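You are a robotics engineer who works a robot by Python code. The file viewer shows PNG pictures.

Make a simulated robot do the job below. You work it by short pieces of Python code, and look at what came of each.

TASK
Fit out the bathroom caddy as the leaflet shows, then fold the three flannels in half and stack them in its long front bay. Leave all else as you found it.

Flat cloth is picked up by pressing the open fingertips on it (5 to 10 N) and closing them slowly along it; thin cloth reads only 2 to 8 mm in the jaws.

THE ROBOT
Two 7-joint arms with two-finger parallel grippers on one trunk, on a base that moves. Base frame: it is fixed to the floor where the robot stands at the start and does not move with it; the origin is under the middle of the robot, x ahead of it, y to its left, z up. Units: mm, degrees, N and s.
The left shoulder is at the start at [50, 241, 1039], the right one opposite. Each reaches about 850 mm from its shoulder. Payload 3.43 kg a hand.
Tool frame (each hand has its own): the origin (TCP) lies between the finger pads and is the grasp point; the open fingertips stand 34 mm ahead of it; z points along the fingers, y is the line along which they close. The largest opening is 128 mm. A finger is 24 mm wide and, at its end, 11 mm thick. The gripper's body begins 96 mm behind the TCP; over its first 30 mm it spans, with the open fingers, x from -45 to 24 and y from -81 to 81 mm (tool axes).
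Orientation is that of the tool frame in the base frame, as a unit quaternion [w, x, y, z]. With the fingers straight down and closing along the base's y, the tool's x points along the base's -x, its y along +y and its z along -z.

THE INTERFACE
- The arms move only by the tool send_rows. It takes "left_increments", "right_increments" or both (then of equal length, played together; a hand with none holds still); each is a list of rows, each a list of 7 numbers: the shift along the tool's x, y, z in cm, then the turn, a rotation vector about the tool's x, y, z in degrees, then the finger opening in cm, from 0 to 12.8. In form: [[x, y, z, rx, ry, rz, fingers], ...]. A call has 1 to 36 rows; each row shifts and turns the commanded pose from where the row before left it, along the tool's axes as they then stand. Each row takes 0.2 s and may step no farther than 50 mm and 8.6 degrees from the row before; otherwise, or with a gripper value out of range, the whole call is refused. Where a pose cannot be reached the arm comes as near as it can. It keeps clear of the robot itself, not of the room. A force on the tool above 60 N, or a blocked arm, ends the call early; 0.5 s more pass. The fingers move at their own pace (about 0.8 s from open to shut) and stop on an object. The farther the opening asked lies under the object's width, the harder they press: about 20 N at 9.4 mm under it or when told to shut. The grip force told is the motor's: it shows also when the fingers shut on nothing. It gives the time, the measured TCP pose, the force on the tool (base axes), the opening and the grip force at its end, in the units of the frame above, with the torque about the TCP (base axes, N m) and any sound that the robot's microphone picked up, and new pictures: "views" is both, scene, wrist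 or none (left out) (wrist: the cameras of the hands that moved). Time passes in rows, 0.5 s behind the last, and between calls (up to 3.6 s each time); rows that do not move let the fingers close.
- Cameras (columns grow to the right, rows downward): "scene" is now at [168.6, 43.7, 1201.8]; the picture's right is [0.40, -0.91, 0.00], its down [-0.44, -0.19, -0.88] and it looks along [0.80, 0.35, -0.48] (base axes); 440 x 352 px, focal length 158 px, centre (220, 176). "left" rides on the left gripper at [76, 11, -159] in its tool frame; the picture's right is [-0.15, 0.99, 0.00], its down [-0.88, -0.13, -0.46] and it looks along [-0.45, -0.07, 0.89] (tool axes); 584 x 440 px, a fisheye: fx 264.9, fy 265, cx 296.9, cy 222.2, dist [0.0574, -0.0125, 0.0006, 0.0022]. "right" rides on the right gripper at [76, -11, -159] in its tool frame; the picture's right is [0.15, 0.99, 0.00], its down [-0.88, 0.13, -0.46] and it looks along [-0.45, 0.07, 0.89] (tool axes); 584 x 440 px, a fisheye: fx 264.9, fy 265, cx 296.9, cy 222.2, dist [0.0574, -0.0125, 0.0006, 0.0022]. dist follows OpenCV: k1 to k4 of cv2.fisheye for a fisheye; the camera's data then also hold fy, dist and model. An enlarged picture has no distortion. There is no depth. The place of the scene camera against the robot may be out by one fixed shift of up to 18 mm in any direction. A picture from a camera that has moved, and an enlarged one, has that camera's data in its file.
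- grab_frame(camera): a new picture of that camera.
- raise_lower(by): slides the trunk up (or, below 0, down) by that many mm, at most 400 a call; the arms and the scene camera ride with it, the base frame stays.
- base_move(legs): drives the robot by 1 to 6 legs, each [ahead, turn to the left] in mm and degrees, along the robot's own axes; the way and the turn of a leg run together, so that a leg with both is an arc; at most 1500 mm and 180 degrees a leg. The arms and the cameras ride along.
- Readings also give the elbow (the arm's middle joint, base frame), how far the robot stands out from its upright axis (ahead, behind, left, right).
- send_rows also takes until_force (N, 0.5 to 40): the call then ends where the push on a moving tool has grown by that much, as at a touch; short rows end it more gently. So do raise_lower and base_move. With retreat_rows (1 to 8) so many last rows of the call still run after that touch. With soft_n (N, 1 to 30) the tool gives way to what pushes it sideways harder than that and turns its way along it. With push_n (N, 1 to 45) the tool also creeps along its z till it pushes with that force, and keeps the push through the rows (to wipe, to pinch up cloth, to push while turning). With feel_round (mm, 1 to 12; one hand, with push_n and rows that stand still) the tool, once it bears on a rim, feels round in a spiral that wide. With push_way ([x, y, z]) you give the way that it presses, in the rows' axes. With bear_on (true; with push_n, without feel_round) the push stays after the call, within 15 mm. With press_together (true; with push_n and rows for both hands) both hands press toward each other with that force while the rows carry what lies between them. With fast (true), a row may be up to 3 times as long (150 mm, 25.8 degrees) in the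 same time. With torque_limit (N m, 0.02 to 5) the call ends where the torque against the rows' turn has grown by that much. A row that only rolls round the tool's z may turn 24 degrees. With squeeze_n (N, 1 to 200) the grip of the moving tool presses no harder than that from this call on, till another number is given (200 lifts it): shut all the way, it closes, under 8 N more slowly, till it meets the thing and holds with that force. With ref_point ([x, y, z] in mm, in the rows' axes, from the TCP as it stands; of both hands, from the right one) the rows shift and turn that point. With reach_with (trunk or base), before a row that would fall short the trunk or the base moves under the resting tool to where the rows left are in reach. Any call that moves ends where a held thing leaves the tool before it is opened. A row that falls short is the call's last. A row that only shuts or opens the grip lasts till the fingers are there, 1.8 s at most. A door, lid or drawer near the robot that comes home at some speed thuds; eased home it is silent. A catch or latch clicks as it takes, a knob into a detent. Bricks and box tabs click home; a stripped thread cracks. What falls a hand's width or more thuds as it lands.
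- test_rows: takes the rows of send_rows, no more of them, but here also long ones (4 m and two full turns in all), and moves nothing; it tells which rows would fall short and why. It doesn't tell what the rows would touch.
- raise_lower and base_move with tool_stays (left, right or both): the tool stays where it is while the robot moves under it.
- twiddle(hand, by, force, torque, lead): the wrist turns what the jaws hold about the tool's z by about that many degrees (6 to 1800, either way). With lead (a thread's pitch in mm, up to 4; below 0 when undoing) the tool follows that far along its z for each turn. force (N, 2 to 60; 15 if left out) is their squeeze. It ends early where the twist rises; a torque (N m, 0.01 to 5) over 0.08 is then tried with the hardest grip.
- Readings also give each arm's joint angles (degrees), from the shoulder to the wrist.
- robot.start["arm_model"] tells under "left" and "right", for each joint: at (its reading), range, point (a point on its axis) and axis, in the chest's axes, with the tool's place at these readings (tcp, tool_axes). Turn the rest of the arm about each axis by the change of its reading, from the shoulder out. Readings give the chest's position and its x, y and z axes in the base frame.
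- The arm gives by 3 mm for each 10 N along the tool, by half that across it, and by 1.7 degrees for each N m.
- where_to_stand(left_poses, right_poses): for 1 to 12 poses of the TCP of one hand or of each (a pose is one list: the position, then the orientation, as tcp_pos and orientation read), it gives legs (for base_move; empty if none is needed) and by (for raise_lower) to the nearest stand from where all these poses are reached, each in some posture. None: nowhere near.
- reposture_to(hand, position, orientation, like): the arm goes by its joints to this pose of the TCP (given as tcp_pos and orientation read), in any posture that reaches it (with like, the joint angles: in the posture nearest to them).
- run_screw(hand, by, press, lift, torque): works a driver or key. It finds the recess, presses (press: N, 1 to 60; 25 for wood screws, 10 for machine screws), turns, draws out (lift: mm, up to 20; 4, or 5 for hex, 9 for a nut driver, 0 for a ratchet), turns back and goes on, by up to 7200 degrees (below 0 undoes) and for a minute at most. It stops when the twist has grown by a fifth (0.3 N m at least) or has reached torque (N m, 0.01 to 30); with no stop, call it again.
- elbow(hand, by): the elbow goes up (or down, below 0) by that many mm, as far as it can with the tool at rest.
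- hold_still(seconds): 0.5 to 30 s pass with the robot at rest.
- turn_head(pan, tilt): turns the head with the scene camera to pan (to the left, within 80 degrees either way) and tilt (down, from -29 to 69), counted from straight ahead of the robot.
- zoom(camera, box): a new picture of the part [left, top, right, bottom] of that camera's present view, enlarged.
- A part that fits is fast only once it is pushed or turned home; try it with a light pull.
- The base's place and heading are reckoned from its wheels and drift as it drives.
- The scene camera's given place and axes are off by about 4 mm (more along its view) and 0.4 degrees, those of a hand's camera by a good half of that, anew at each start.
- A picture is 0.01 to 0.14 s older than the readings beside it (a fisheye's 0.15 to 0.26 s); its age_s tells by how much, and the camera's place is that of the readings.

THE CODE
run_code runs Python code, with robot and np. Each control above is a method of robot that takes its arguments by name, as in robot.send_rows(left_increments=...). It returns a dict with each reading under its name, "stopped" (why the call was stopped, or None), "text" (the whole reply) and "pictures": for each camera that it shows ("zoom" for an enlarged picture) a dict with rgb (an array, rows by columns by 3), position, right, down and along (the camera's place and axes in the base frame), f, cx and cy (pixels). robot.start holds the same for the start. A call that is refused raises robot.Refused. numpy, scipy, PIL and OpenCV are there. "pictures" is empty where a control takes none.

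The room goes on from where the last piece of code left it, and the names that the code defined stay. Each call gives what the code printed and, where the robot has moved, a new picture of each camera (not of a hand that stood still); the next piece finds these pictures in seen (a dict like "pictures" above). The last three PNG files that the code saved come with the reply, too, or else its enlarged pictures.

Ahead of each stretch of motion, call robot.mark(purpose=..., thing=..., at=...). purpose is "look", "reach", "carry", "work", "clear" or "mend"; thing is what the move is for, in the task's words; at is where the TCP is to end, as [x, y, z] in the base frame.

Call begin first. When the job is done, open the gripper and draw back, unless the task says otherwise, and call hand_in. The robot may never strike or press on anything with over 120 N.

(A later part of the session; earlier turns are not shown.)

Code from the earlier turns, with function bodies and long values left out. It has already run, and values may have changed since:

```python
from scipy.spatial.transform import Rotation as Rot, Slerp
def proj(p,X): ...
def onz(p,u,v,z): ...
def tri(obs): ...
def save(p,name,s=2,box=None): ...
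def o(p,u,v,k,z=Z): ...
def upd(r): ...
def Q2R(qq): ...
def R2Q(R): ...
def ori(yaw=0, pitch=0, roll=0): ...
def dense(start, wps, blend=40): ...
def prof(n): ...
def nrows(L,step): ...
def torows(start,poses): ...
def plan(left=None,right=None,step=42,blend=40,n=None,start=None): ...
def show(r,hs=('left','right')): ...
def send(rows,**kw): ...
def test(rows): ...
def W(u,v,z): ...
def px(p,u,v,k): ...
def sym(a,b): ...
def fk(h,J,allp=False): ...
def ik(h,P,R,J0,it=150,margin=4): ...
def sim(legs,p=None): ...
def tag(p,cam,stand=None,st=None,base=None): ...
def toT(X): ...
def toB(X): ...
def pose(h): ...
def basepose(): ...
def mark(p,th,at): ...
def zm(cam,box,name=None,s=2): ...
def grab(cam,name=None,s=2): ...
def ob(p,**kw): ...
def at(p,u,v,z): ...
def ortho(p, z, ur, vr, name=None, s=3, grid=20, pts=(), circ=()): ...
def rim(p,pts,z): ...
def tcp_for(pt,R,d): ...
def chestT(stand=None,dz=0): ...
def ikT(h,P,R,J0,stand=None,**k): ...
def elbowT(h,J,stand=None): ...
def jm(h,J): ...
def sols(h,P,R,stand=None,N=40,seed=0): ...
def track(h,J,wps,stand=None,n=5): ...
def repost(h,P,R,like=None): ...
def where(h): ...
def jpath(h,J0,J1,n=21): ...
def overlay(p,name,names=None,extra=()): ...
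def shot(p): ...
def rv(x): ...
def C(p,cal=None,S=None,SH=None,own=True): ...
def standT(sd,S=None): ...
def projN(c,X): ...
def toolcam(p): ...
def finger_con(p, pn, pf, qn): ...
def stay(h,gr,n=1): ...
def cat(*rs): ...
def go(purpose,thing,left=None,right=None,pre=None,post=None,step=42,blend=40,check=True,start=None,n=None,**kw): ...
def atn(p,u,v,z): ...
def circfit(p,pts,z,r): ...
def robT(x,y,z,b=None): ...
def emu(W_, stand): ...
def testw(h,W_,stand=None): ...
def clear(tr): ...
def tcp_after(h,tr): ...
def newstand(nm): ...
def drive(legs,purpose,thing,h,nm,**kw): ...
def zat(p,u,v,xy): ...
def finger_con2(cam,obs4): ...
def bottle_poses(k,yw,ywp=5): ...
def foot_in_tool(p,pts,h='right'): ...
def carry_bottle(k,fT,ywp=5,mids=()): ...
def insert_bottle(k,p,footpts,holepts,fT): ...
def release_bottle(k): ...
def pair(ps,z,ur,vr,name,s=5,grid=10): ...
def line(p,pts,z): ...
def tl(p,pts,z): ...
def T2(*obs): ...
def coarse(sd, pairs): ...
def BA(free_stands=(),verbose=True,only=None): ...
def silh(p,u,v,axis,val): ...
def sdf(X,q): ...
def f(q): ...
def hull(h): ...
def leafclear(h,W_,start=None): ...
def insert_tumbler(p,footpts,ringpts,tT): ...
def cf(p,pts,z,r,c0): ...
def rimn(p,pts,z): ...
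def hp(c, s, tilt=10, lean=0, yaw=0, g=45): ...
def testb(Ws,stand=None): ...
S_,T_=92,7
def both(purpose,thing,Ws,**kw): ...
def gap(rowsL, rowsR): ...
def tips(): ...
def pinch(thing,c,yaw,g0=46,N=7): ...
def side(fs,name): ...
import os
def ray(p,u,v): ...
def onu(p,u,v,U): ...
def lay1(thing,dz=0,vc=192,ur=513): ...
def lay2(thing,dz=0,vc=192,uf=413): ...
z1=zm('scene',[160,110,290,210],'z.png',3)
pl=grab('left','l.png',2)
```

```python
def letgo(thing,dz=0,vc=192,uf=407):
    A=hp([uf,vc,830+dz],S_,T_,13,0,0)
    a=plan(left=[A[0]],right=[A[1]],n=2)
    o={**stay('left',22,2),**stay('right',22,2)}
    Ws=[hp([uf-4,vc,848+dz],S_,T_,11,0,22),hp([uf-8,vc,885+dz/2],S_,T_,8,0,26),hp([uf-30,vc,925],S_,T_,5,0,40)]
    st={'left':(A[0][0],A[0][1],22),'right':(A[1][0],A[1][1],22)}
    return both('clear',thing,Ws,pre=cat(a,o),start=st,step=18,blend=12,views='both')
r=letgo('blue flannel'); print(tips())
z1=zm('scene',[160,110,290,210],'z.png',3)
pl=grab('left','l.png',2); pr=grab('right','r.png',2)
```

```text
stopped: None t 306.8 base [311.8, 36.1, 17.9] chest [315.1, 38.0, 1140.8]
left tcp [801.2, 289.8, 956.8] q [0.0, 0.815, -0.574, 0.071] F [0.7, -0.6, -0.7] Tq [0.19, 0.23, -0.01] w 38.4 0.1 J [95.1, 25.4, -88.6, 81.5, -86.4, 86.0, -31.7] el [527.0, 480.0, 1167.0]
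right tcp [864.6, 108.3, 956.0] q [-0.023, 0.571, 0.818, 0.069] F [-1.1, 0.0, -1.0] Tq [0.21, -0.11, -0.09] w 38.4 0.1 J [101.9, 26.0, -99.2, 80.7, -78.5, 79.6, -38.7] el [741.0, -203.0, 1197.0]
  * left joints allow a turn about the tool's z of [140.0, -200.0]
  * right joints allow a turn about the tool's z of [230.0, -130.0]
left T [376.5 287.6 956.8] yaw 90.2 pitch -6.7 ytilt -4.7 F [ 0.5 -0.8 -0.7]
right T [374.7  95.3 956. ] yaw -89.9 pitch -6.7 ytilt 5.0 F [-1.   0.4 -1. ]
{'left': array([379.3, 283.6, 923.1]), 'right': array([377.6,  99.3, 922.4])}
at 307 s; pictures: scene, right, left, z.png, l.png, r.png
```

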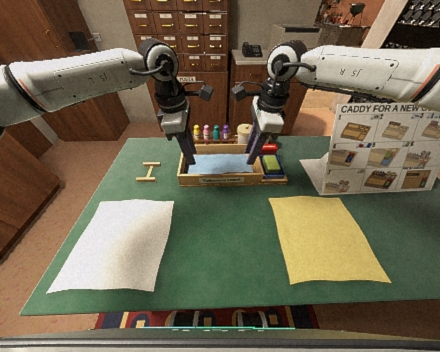

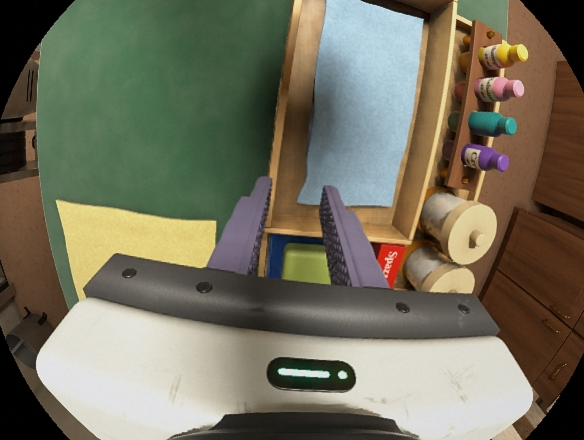

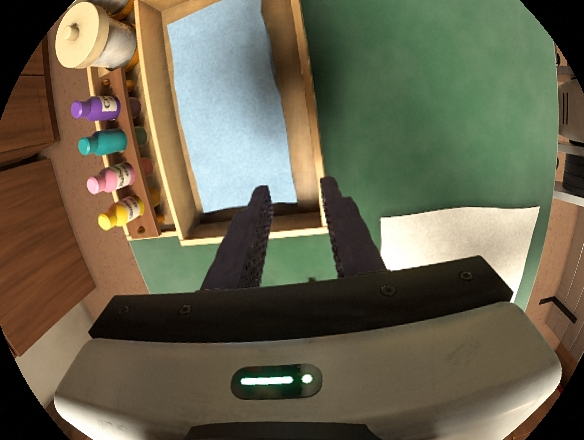

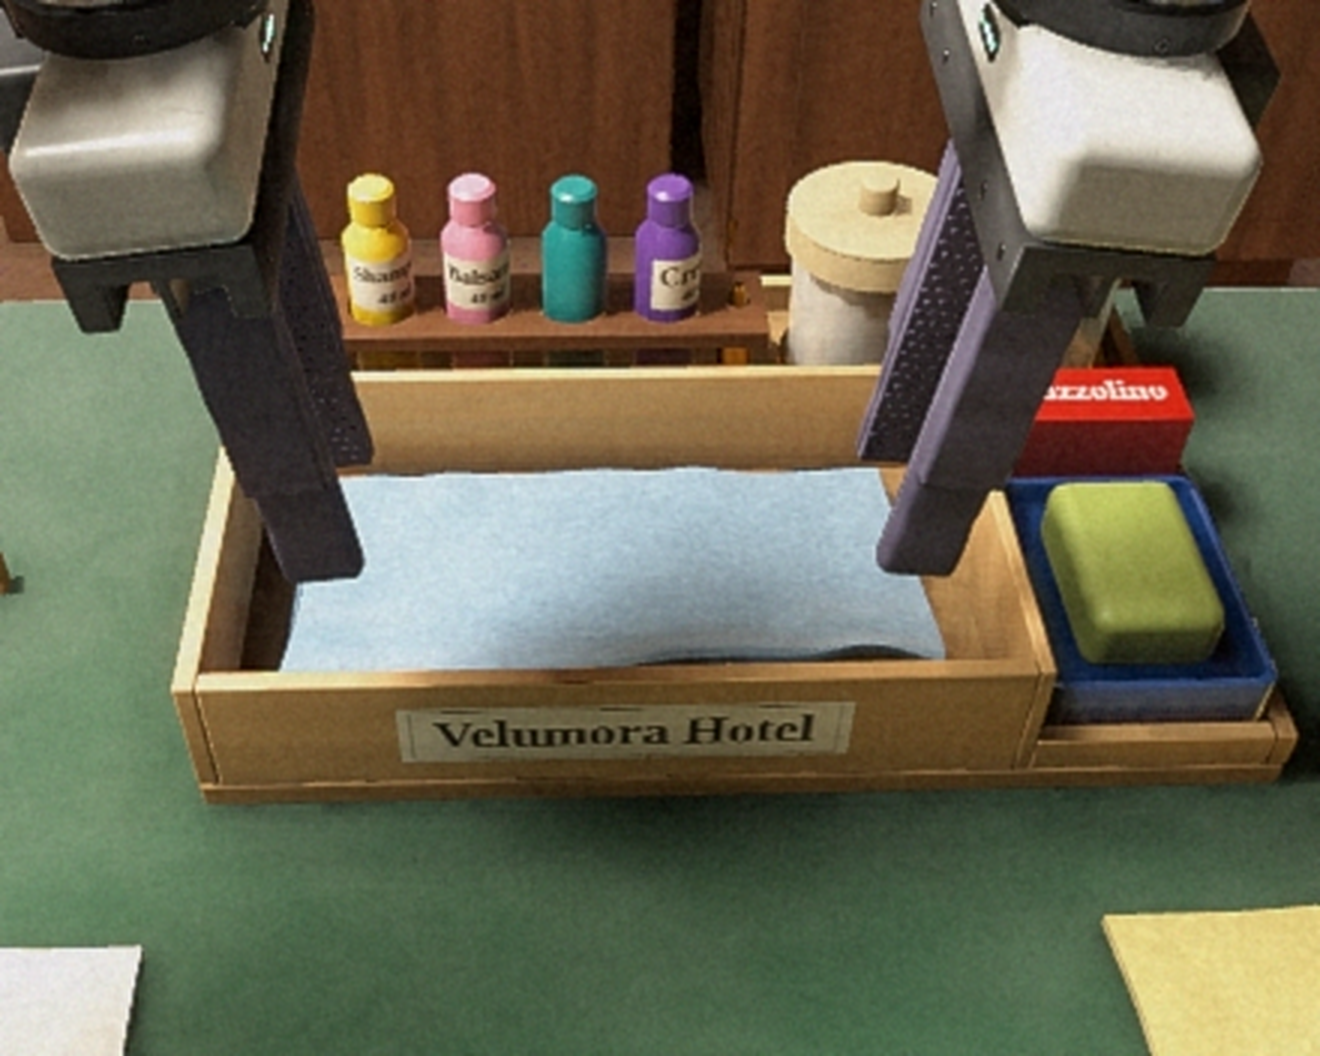

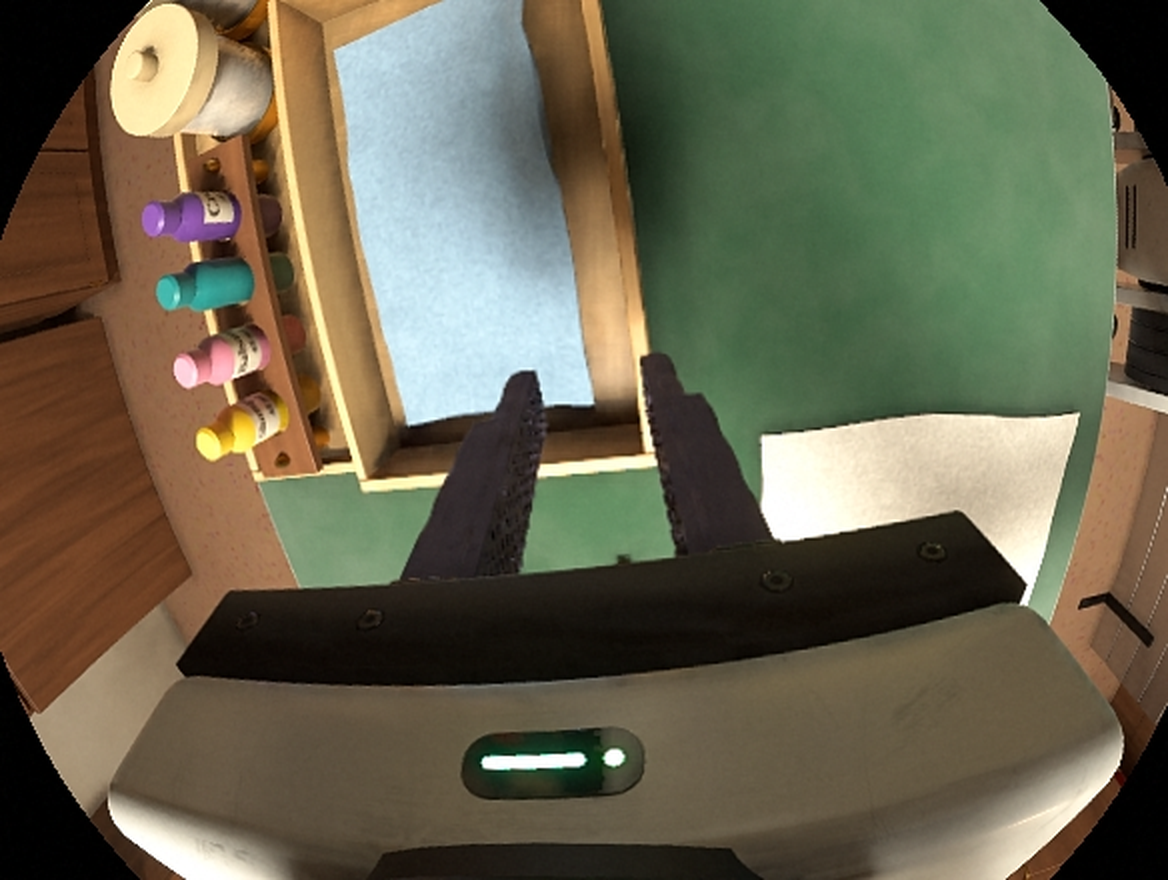

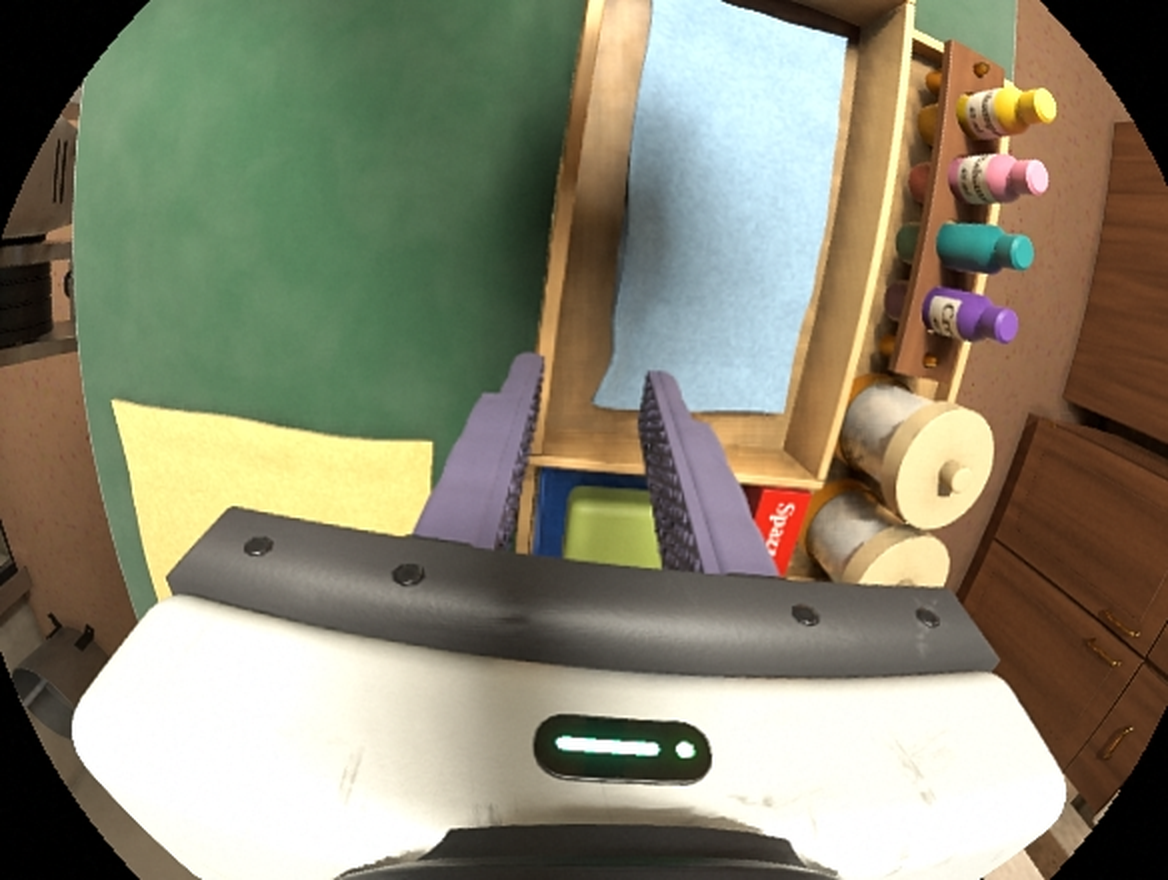

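```python
print('rear right corner',T2((pl,335,50),(pr,783,413),(z1,878,468)))
print('rear left corner',T2((pl,407,425),(pr,846,39)))
zl=zm('left',[150,0,300,110],'l.png',2); zr=zm('right',[300,0,450,110],'r.png',2)
ortho(pr,820,(350,550),(30,350),'o.png',s=3,grid=20)
```

```text
rear right corner (array([517. ,  74.8, 822.4]), array([0.9, 0.7, 0.2]))
rear left corner (array([510.7, 314.5, 829. ]), array([1.2, 1.2]))
at 307 s; pictures: l.png, r.png, o.png
```

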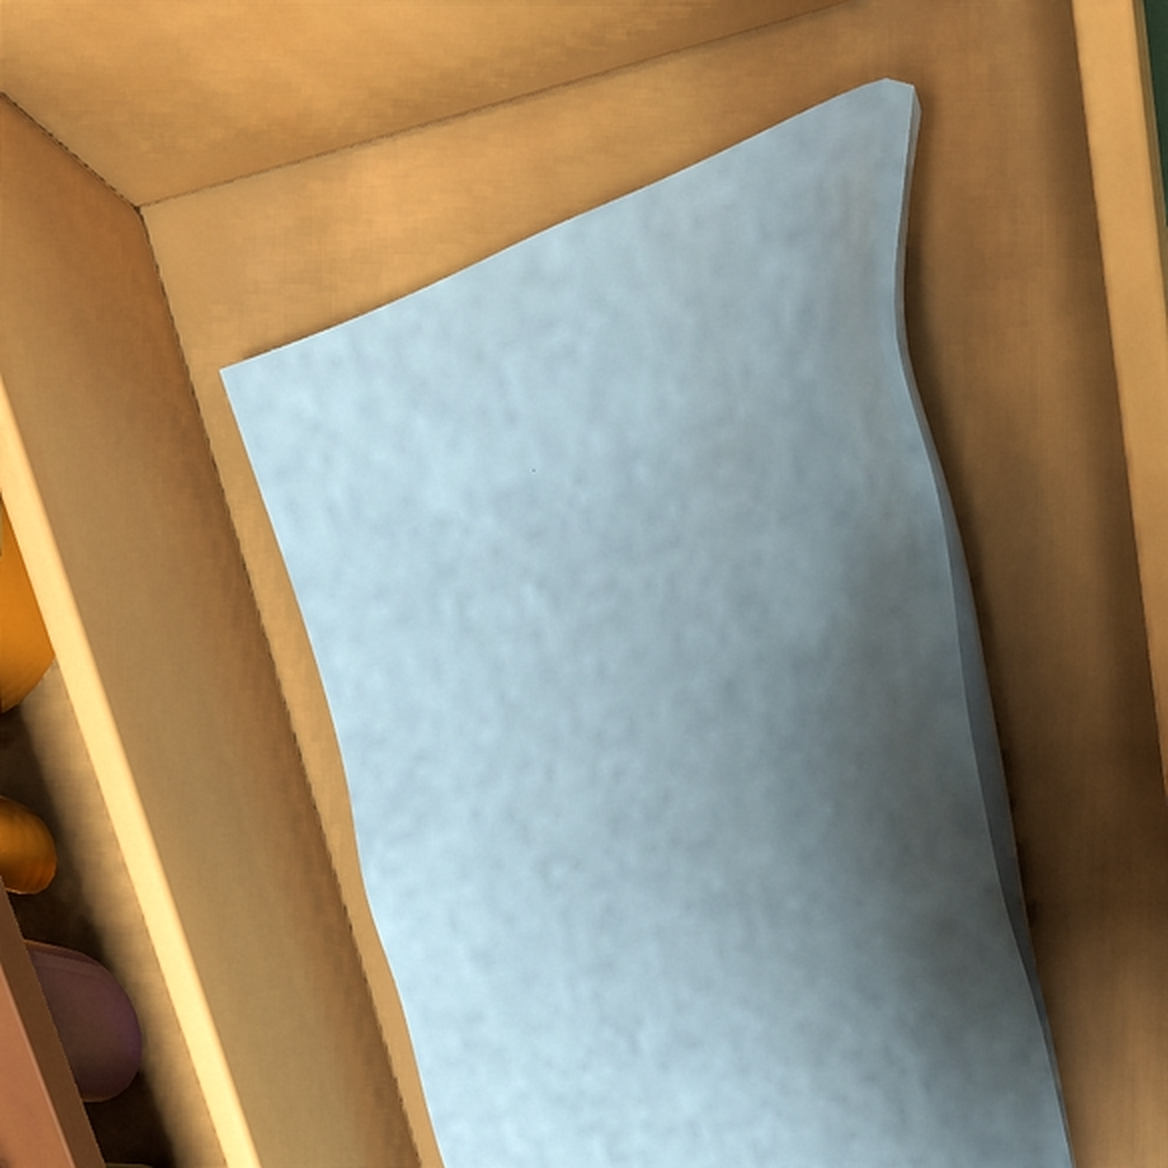

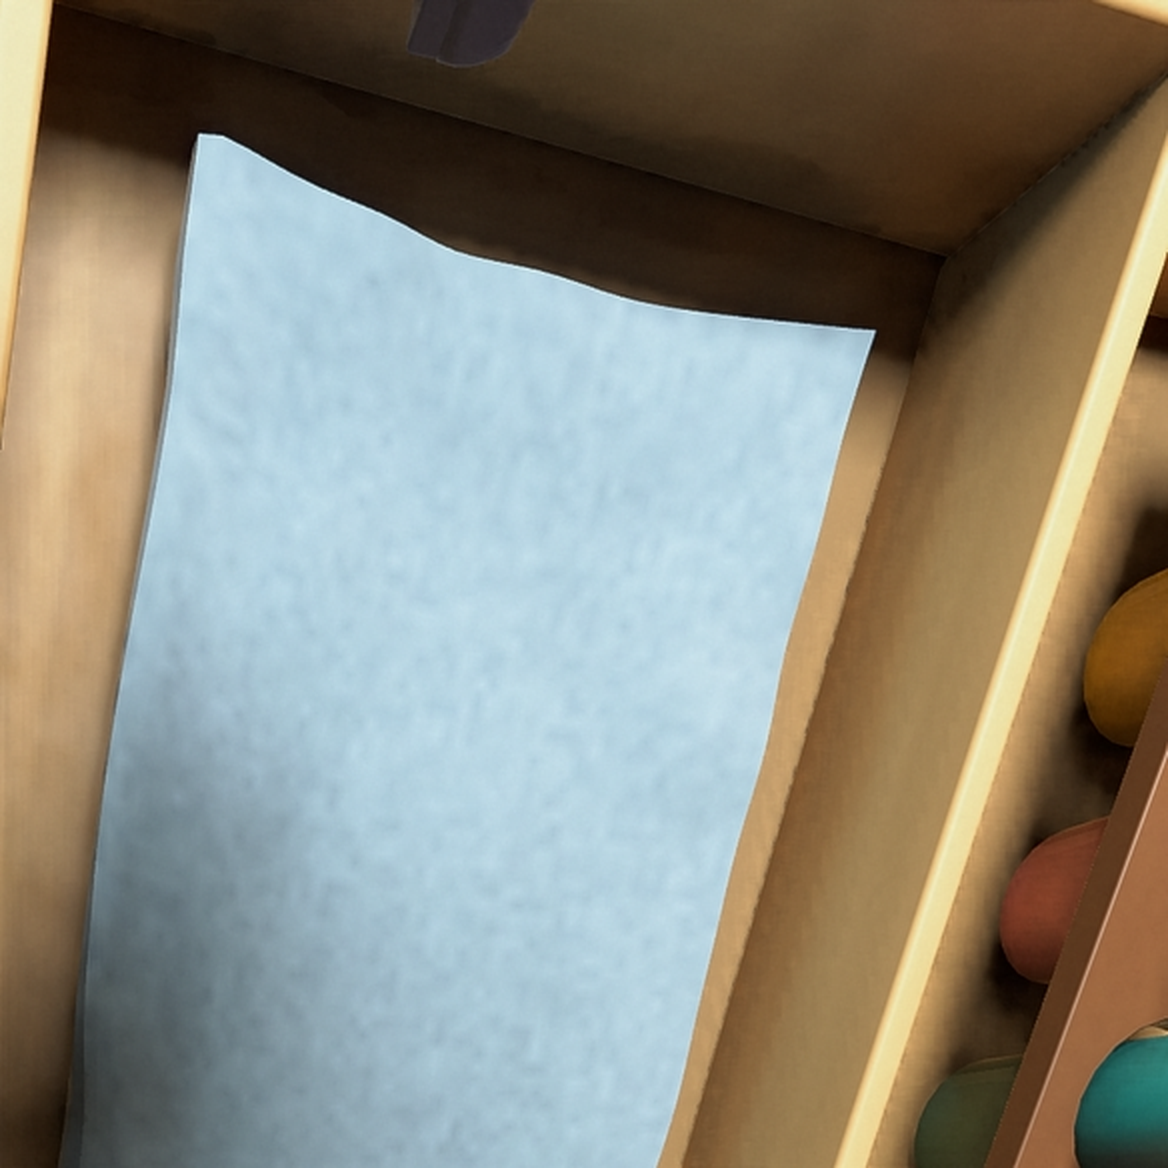

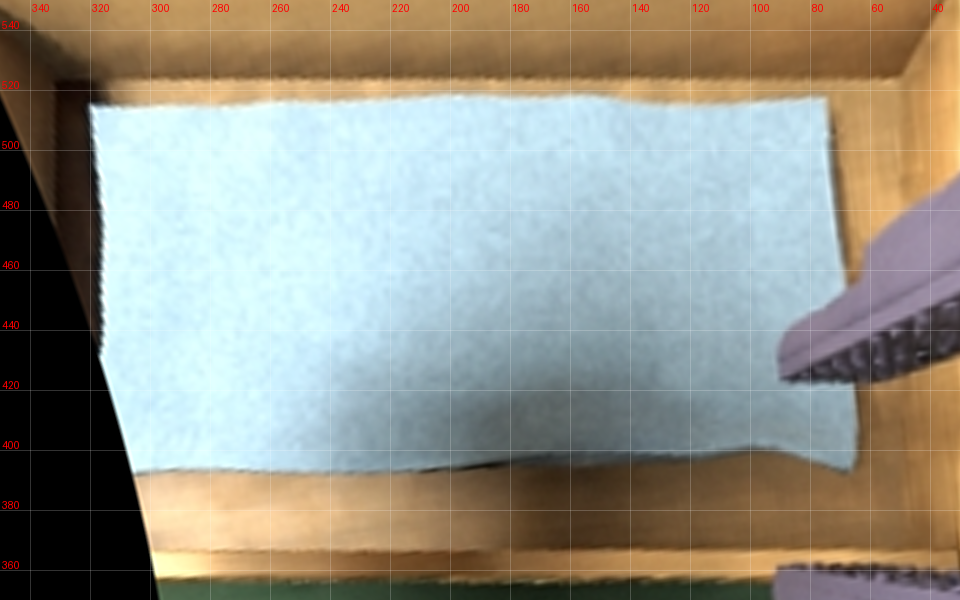

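```python
from scipy import ndimage as ndi
def heights(pa,pb,ur=(396,520),vr=(100,290),zs=np.arange(812,862,1.),s=2,win=24):
    sc=[]
    for z in zs:
        A,B=[np.asarray(ortho(p,z,ur,vr,None,s)).astype(float).mean(2) for p in(pa,pb)]
        A=ndi.gaussian_filter(A,1)-ndi.gaussian_filter(A,5); B=ndi.gaussian_filter(B,1)-ndi.gaussian_filter(B,5)
        A=np.clip(A,-4,4);B=np.clip(B,-4,4)
        f=lambda X:ndi.uniform_filter(X,(win,win*2)); sc.append(f(A*B)/np.sqrt(f(A*A)*f(B*B)+1e-9))
    sc=np.array(sc); Z=zs[sc.argmax(0)]; M=sc.max(0)
    print(Z[10::24,24::48].astype(int)); print((M[10::24,24::48]*100).astype(int))
za=zm('left',[150,20,330,200]); zb=zm('right',[270,20,450,200])
heights(za,zb,zs=np.arange(810,845,1.))
```

```text
[[842 843 843 844 844 827 842 842]
 [831 832 824 836 826 837 844 832]
 [826 827 824 824 822 826 826 826]
 [824 823 824 823 824 824 826 822]
 [824 823 823 825 827 823 826 824]
 [825 822 824 823 823 824 824 826]
 [824 823 823 822 822 824 824 825]
 [826 824 823 822 823 825 825 826]
 [826 825 824 825 824 828 827 828]
 [828 827 829 829 828 819 818 813]]
[[68 68 65 62 65 63 65 62]
 [64 64 50 50 52 49 52 54]
 [44 64 62 56 51 46 41 33]
 [34 59 56 51 49 44 25 41]
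 [55 50 65 45 52 46 29 41]
 [58 43 43 52 40 59 42 29]
 [63 54 75 52 53 33 47 39]
 [56 51 53 61 57 36 44 45]
 [57 54 54 46 47 37 56 45]
 [65 65 48 64 66 61 51 83]]
at 307 s; pictures: 448_zoom.png, 449_zoom.png
```

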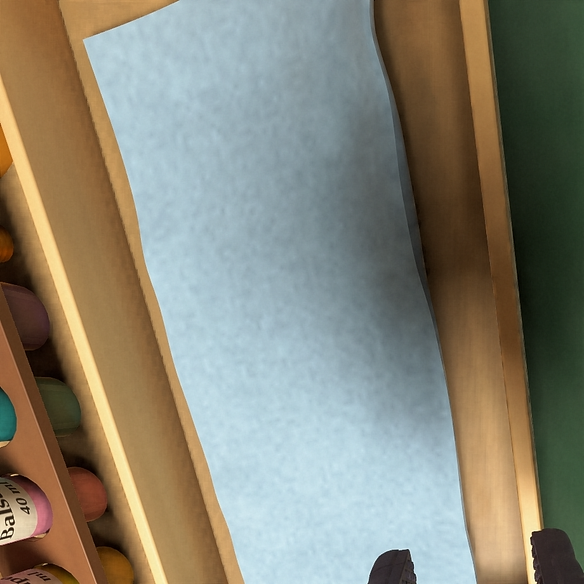

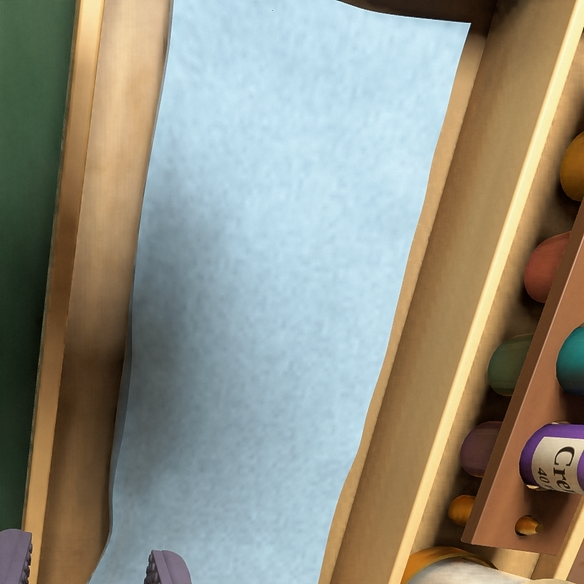

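```python
def heights(pa,pb,isc,ur=(390,522),vr=(100,290),zs=np.arange(812,862,1.),s=2,du=8):
    sc=[]
    for z in zs:
        Is=[np.asarray(ortho(p,z,ur,vr,None,s)).astype(float) for p in(pa,pb)]; X=[]; Ms=[]
        for I in Is:
            m=ndi.binary_erosion(isc(I),iterations=3).astype(float); g=I.mean(2)
            nf=lambda sg:ndi.gaussian_filter(g*m,sg)/(ndi.gaussian_filter(m,sg)+1e-6); X.append(np.clip(nf(.9)-nf(4),-4,4)); Ms.append(m)
        m=Ms[0]*Ms[1]; A,B=X[0]*m,X[1]*m; f=lambda Y:ndi.uniform_filter(Y,(du*s,64*s))
        sc.append(np.where(f(m)>.4,f(A*B)/np.sqrt(f(A*A)*f(B*B)+1e-9),0))
    sc=np.array(sc); Z=zs[sc.argmax(0)]; M=sc.max(0)
    for i in range(du*s//2,Z.shape[0],du*s): print(int(ur[1]-i/s),Z[i,62::128].astype(int),(M[i,62::128]*100).astype(int))
heights(za,zb,lambda I:I[...,2]>I[...,0]+5,zs=np.arange(812,845,1.))
```

```text
518 [815 819 816] [0 0 0]
510 [825 825 826] [37 31 38]
502 [826 825 827] [48 37 36]
494 [825 824 827] [50 49 37]
486 [824 824 826] [42 39 25]
478 [824 823 824] [47 48 34]
470 [824 825 823] [41 43 32]
462 [824 824 825] [56 44 35]
454 [822 823 824] [42 42 40]
446 [824 821 824] [51 39 34]
438 [824 823 825] [55 52 33]
430 [824 822 826] [52 47 38]
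422 [825 824 828] [48 41 35]
414 [826 826 828] [51 40 31]
406 [828 829 817] [51 57 23]
398 [829 829 842] [56 56 13]
at 307 s; pictures: none, as the robot has not moved
```

```python
Ws=[hp([290,300,915],S_,T_,2,-1,46),hp([178,475,865],S_,T_,0,-1.8,46),hp([171.5,481,818],S_,T_,0,-1.8,46)]
rows=plan(left=[w[0] for w in Ws],right=[w[1] for w in Ws]); print(len(rows['left_increments']),gap(rows['left_increments'],rows['right_increments']))
r=both('reach','white flannel',Ws,views='both'); print(tips())
def look2(vc):
    pl=grab('left'); pr=grab('right')
    ortho(pl,803.5,(20,330),(vc,vc+160),'/tmp/a.png',s=3,grid=20); ortho(pr,803.5,(20,330),(vc-160,vc),'/tmp/b.png',s=3,grid=20); side(['/tmp/a.png','/tmp/b.png'],'o3.png')
look2(480)
```

```text
12 21.72720933443182
stopped: None t 309.6 base [311.8, 36.1, 17.9] chest [315.0, 37.9, 1140.2]
left tcp [513.2, 494.8, 851.3] q [0.037, 0.807, -0.587, 0.051] F [0.8, 0.3, -0.1] Tq [0.0, 0.27, 0.23] w 44.3 0.2 J [83.8, 89.7, -95.0, 122.8, -89.9, 76.7, -57.6] el [214.0, 584.0, 1136.0]
right tcp [572.1, 311.2, 852.6] q [-0.053, 0.585, 0.808, 0.036] F [-1.5, -0.8, 0.1] Tq [0.32, -0.23, -0.13] w 46.5 0.1 J [94.6, -15.4, -103.9, 82.5, -84.1, 68.4, 6.4] el [685.0, 10.0, 1159.0]
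  * left joints allow a turn about the tool's z of [110.0, -230.0]
  * right joints allow a turn about the tool's z of [160.0, -170.0]
left T [175.  578.1 851.3] yaw 88.1 pitch -7.2 ytilt -0.0 F [ 0.9  0.  -0.1]
right T [168.2 385.4 852.6] yaw -91.6 pitch -7.3 ytilt -0.2 F [-1.7 -0.2  0.1]
{'left': array([174.9, 573.8, 817.6]), 'right': array([168.2, 389.7, 818.9])}
at 310 s; pictures: scene, right, left, a.png, b.png, o3.png
```

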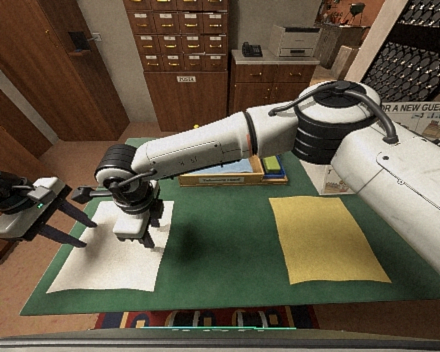

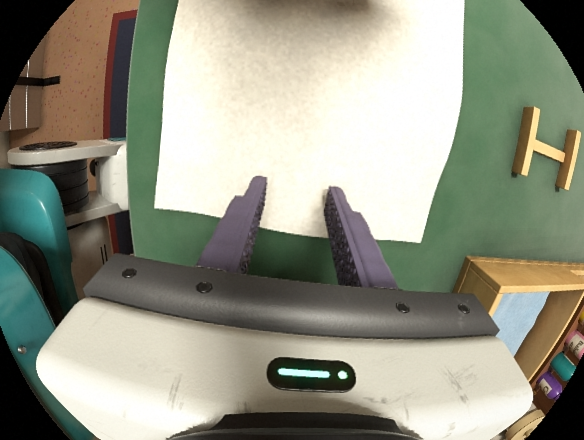

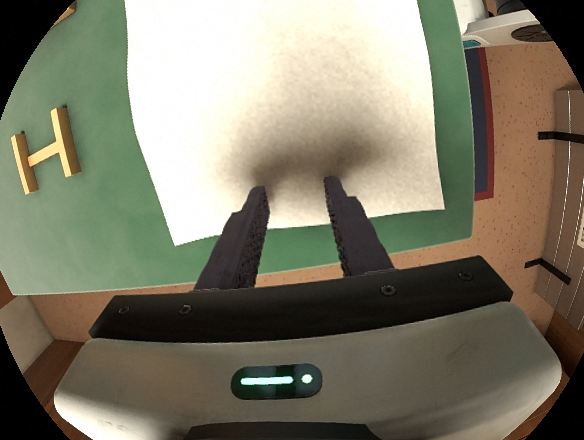

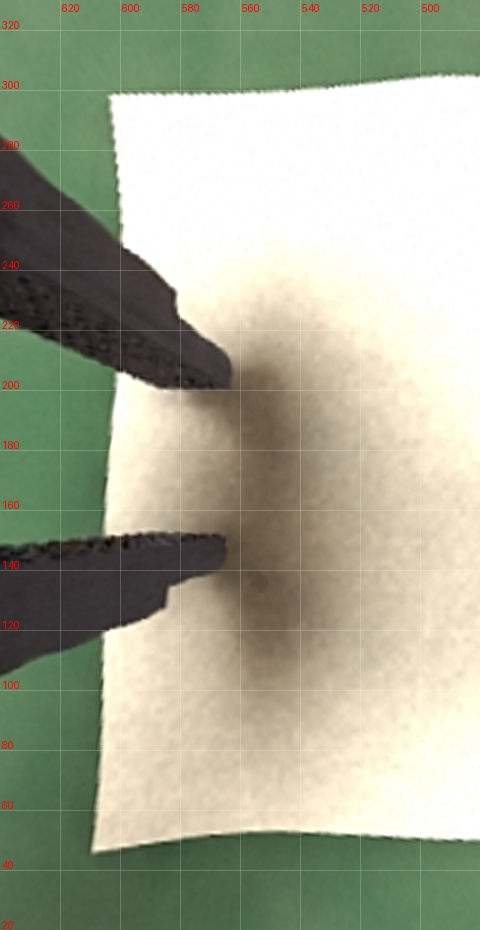

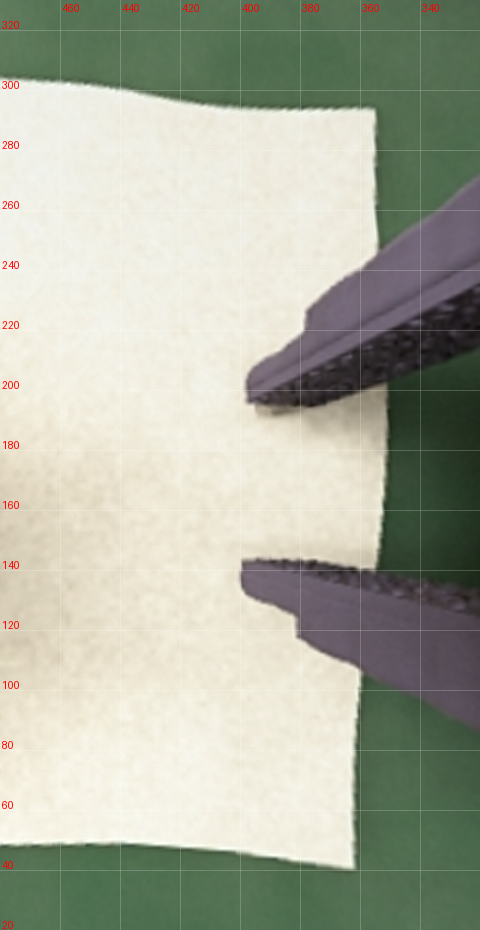

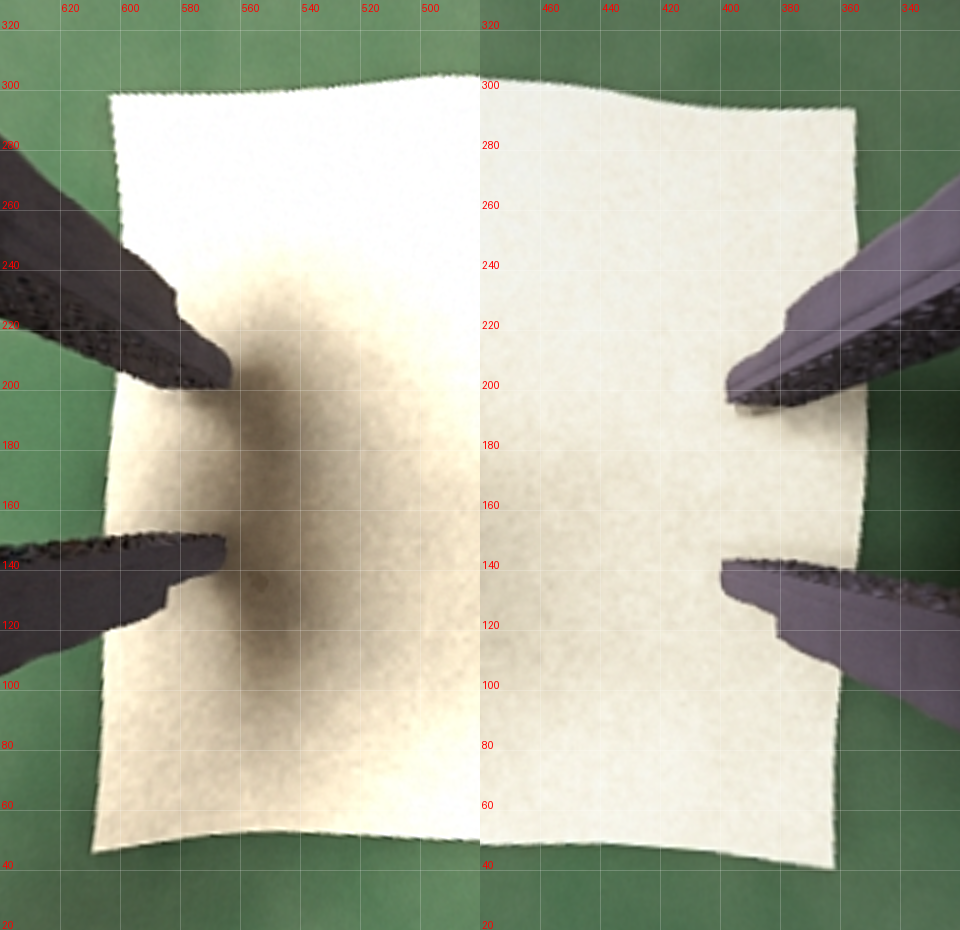

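```python
def look2(vc):
    pl=grab('left'); pr=grab('right')
    ortho(pl,803.5,(20,330),(vc,vc+160),'a.png',s=3,grid=20); ortho(pr,803.5,(20,330),(vc-160,vc),'b.png',s=3,grid=20); side(['a.png','b.png'],'o3.png'); os.remove('a.png'); os.remove('b.png')
r=pinch('white flannel',(171.5,479.7),-1.8)
look2(480)
```

```text
stopped: None t 310.3 base [311.8, 36.1, 17.9] chest [315.1, 37.9, 1140.2]
left tcp [513.5, 492.6, 841.5] q [0.034, 0.807, -0.587, 0.047] F [0.3, 0.9, -0.4] Tq [-0.03, 0.14, 0.25] w 44.3 0.1 J [82.7, 89.0, -95.8, 123.0, -91.6, 75.4, -56.6] el [218.0, 585.0, 1135.0]
right tcp [573.9, 310.0, 841.7] q [-0.049, 0.589, 0.806, 0.034] F [-1.8, -1.0, 1.6] Tq [0.26, -0.41, -0.09] w 46.5 0.1 J [93.6, -15.8, -105.1, 81.9, -84.7, 67.9, 6.7] el [684.0, 11.0, 1153.0]
  * left joints allow a turn about the tool's z of [110.0, -230.0]
  * right joints allow a turn about the tool's z of [160.0, -170.0]
left T [174.6 575.9 841.5] yaw 88.1 pitch -6.7 ytilt -0.0 F [ 0.6  0.7 -0.4]
right T [169.5 383.6 841.7] yaw -92.1 pitch -6.8 ytilt -0.2 F [-2.  -0.3  1.6]
stopped: None t 321.9 base [311.8, 36.1, 17.9] chest [314.5, 37.3, 1140.2]
left tcp [513.8, 491.8, 838.5] q [0.034, 0.807, -0.587, 0.048] F [-0.1, 0.0, 6.1] Tq [0.09, 0.27, 0.15] w 4.7 19.9 J [81.7, 88.8, -95.5, 122.8, -92.1, 74.7, -56.4] el [219.0, 585.0, 1134.0]
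right tcp [572.5, 309.3, 838.0] q [-0.049, 0.589, 0.806, 0.034] F [-0.7, -1.6, 7.1] Tq [0.25, -0.14, -0.07] w 5.0 20.1 J [93.2, -15.9, -105.5, 81.9, -85.1, 67.6, 7.1] el [684.0, 12.0, 1151.0]
  * left_mean force [-0.02, 0.28, 6.75]
  * right_mean force [-1.34, -0.4, 6.59]
  * left joints allow a turn about the tool's z of [110.0, -230.0]
  * right joints allow a turn about the tool's z of [160.0, -170.0]
{'left': array([174.5, 571. , 804.7]), 'right': array([168. , 387.5, 804.2])}
at 322 s; pictures: scene, right, left, o3.png
```

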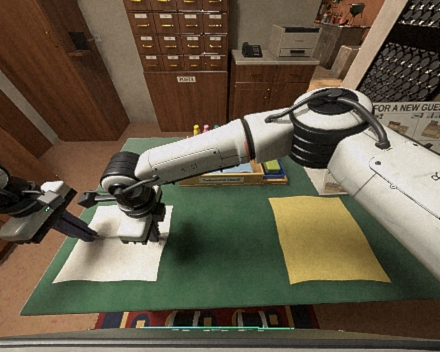

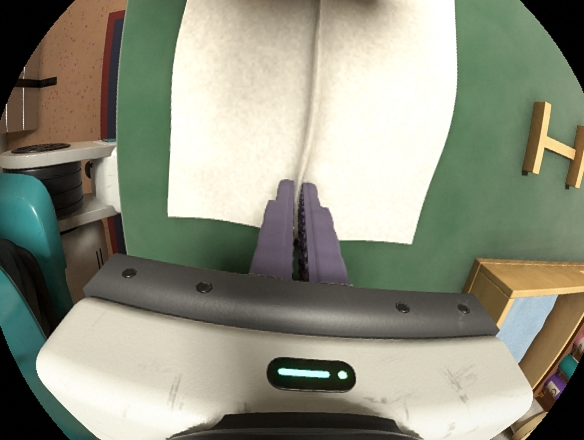

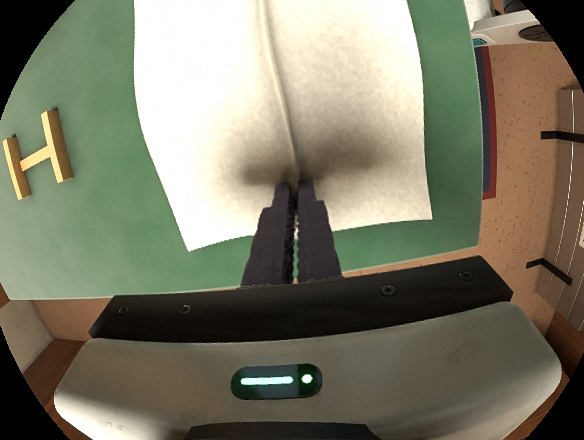

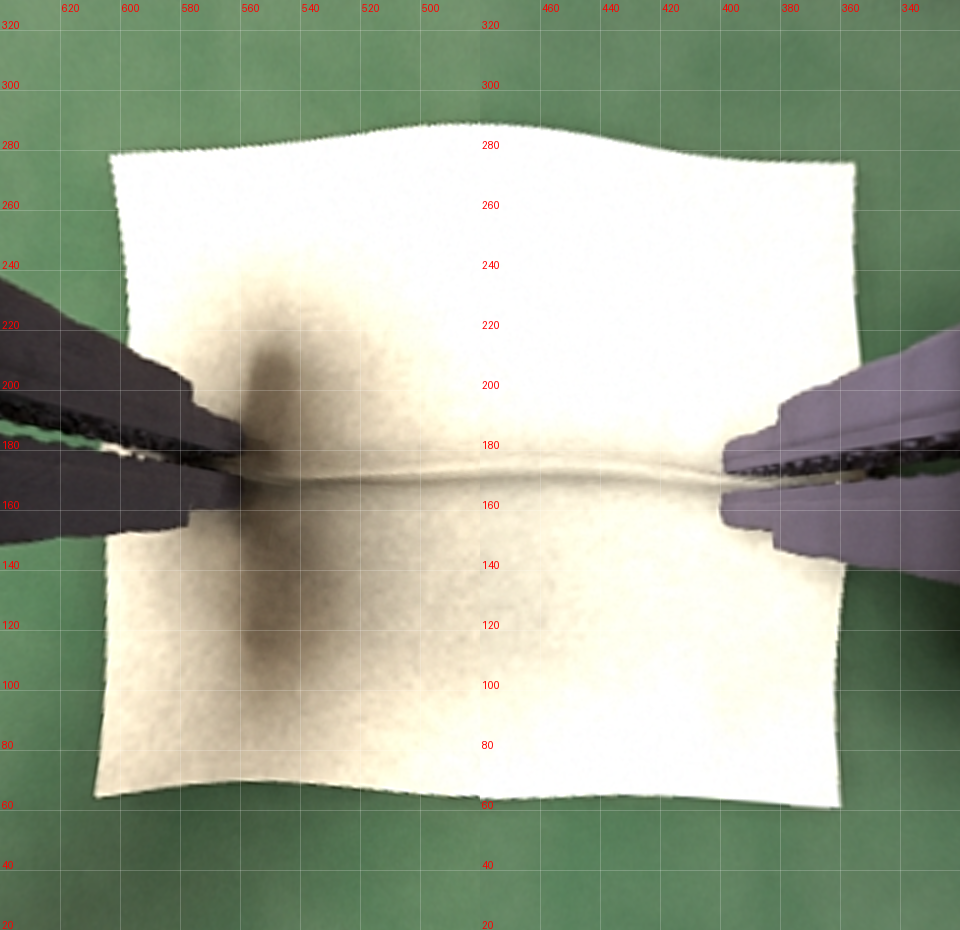

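```python
def carry(thing,c,dz,ur=511,vc=191):
    k=3
    Ws=[hp([c[0],c[1],930+k],S_,T_,0,-1.8,0),hp([235,c[1]+(vc-c[1])*.55,996+k],S_,T_,3,-.5,0),hp([350,vc,1000+k],S_,T_,9,0,0),hp([440,vc,997+k],S_,T_,14,0,0),hp([ur-2,vc,980+dz/2+k],S_,T_,18,0,0),hp([ur,vc,941+dz+k],S_,T_,18,0,0)]
    rows=plan(left=[w[0] for w in Ws],right=[w[1] for w in Ws],step=28); print(len(rows['left_increments']),gap(rows['left_increments'],rows['right_increments']))
    # how well the two hands keep their distance on the way
    st={h:pose(h) for h in('left','right')}; ds=[]
    for a,b in zip(rows['left_increments'],rows['right_increments']):
        for h,rw in(('left',a),('right',b)):
            p,R=st[h]; st[h]=(p+R.apply(np.array(rw[:3])*10),R*Rot.from_rotvec(rw[3:6],degrees=True))
        ds.append((st['left'][0]+st['left'][1].apply([0,0,34]))-(st['right'][0]+st['right'][1].apply([0,0,34])))
    ds=np.array(ds); print(ds.min(0),ds.max(0))
    if np.ptp(np.linalg.norm(ds,axis=1))>4: raise RuntimeError('hands drift apart')
    return both('carry',thing,Ws,step=28,views='both')
r=carry('white flannel',(171.5,479.7),12); print(tips())
z1=zm('scene',[160,100,290,210],'z.png',3)
pl=grab('left','l.png',2)
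```

```text
26 20.077910770491144
[  0.  183.4  -0.1] [  6.4 184.    0.4]
stopped: None t 327.6 base [311.8, 36.1, 17.9] chest [315.1, 37.9, 1140.7]
left tcp [918.0, 332.1, 983.9] q [-0.092, 0.801, -0.575, 0.136] F [1.5, 0.1, 0.4] Tq [0.0, 0.4, 0.28] w 4.7 19.8 J [95.3, 14.7, -86.5, 55.2, -95.3, 79.3, -48.2] el [560.0, 432.0, 1170.0]
right tcp [984.0, 152.6, 986.1] q [0.044, 0.56, 0.812, 0.161] F [-1.5, -0.1, 1.0] Tq [0.32, -0.22, -0.28] w 4.7 20.3 J [98.4, 13.6, -93.0, 51.7, -88.2, 75.8, -54.4] el [741.0, -134.0, 1184.0]
  * left joints allow a turn about the tool's z of [120.0, -220.0]
  * right joints allow a turn about the tool's z of [230.0, -110.0]
left T [500.8 287.8 983.9] yaw 89.9 pitch -7.1 ytilt -17.7 F [ 1.4 -0.4  0.4]
right T [502.   96.6 986.1] yaw -90.0 pitch -6.9 ytilt 18.1 F [-1.4  0.4  1. ]
{'left': array([511. , 283.8, 951.7]), 'right': array([512.5, 100.4, 954. ])}
at 329 s; pictures: scene, right, left, z.png, l.png
```

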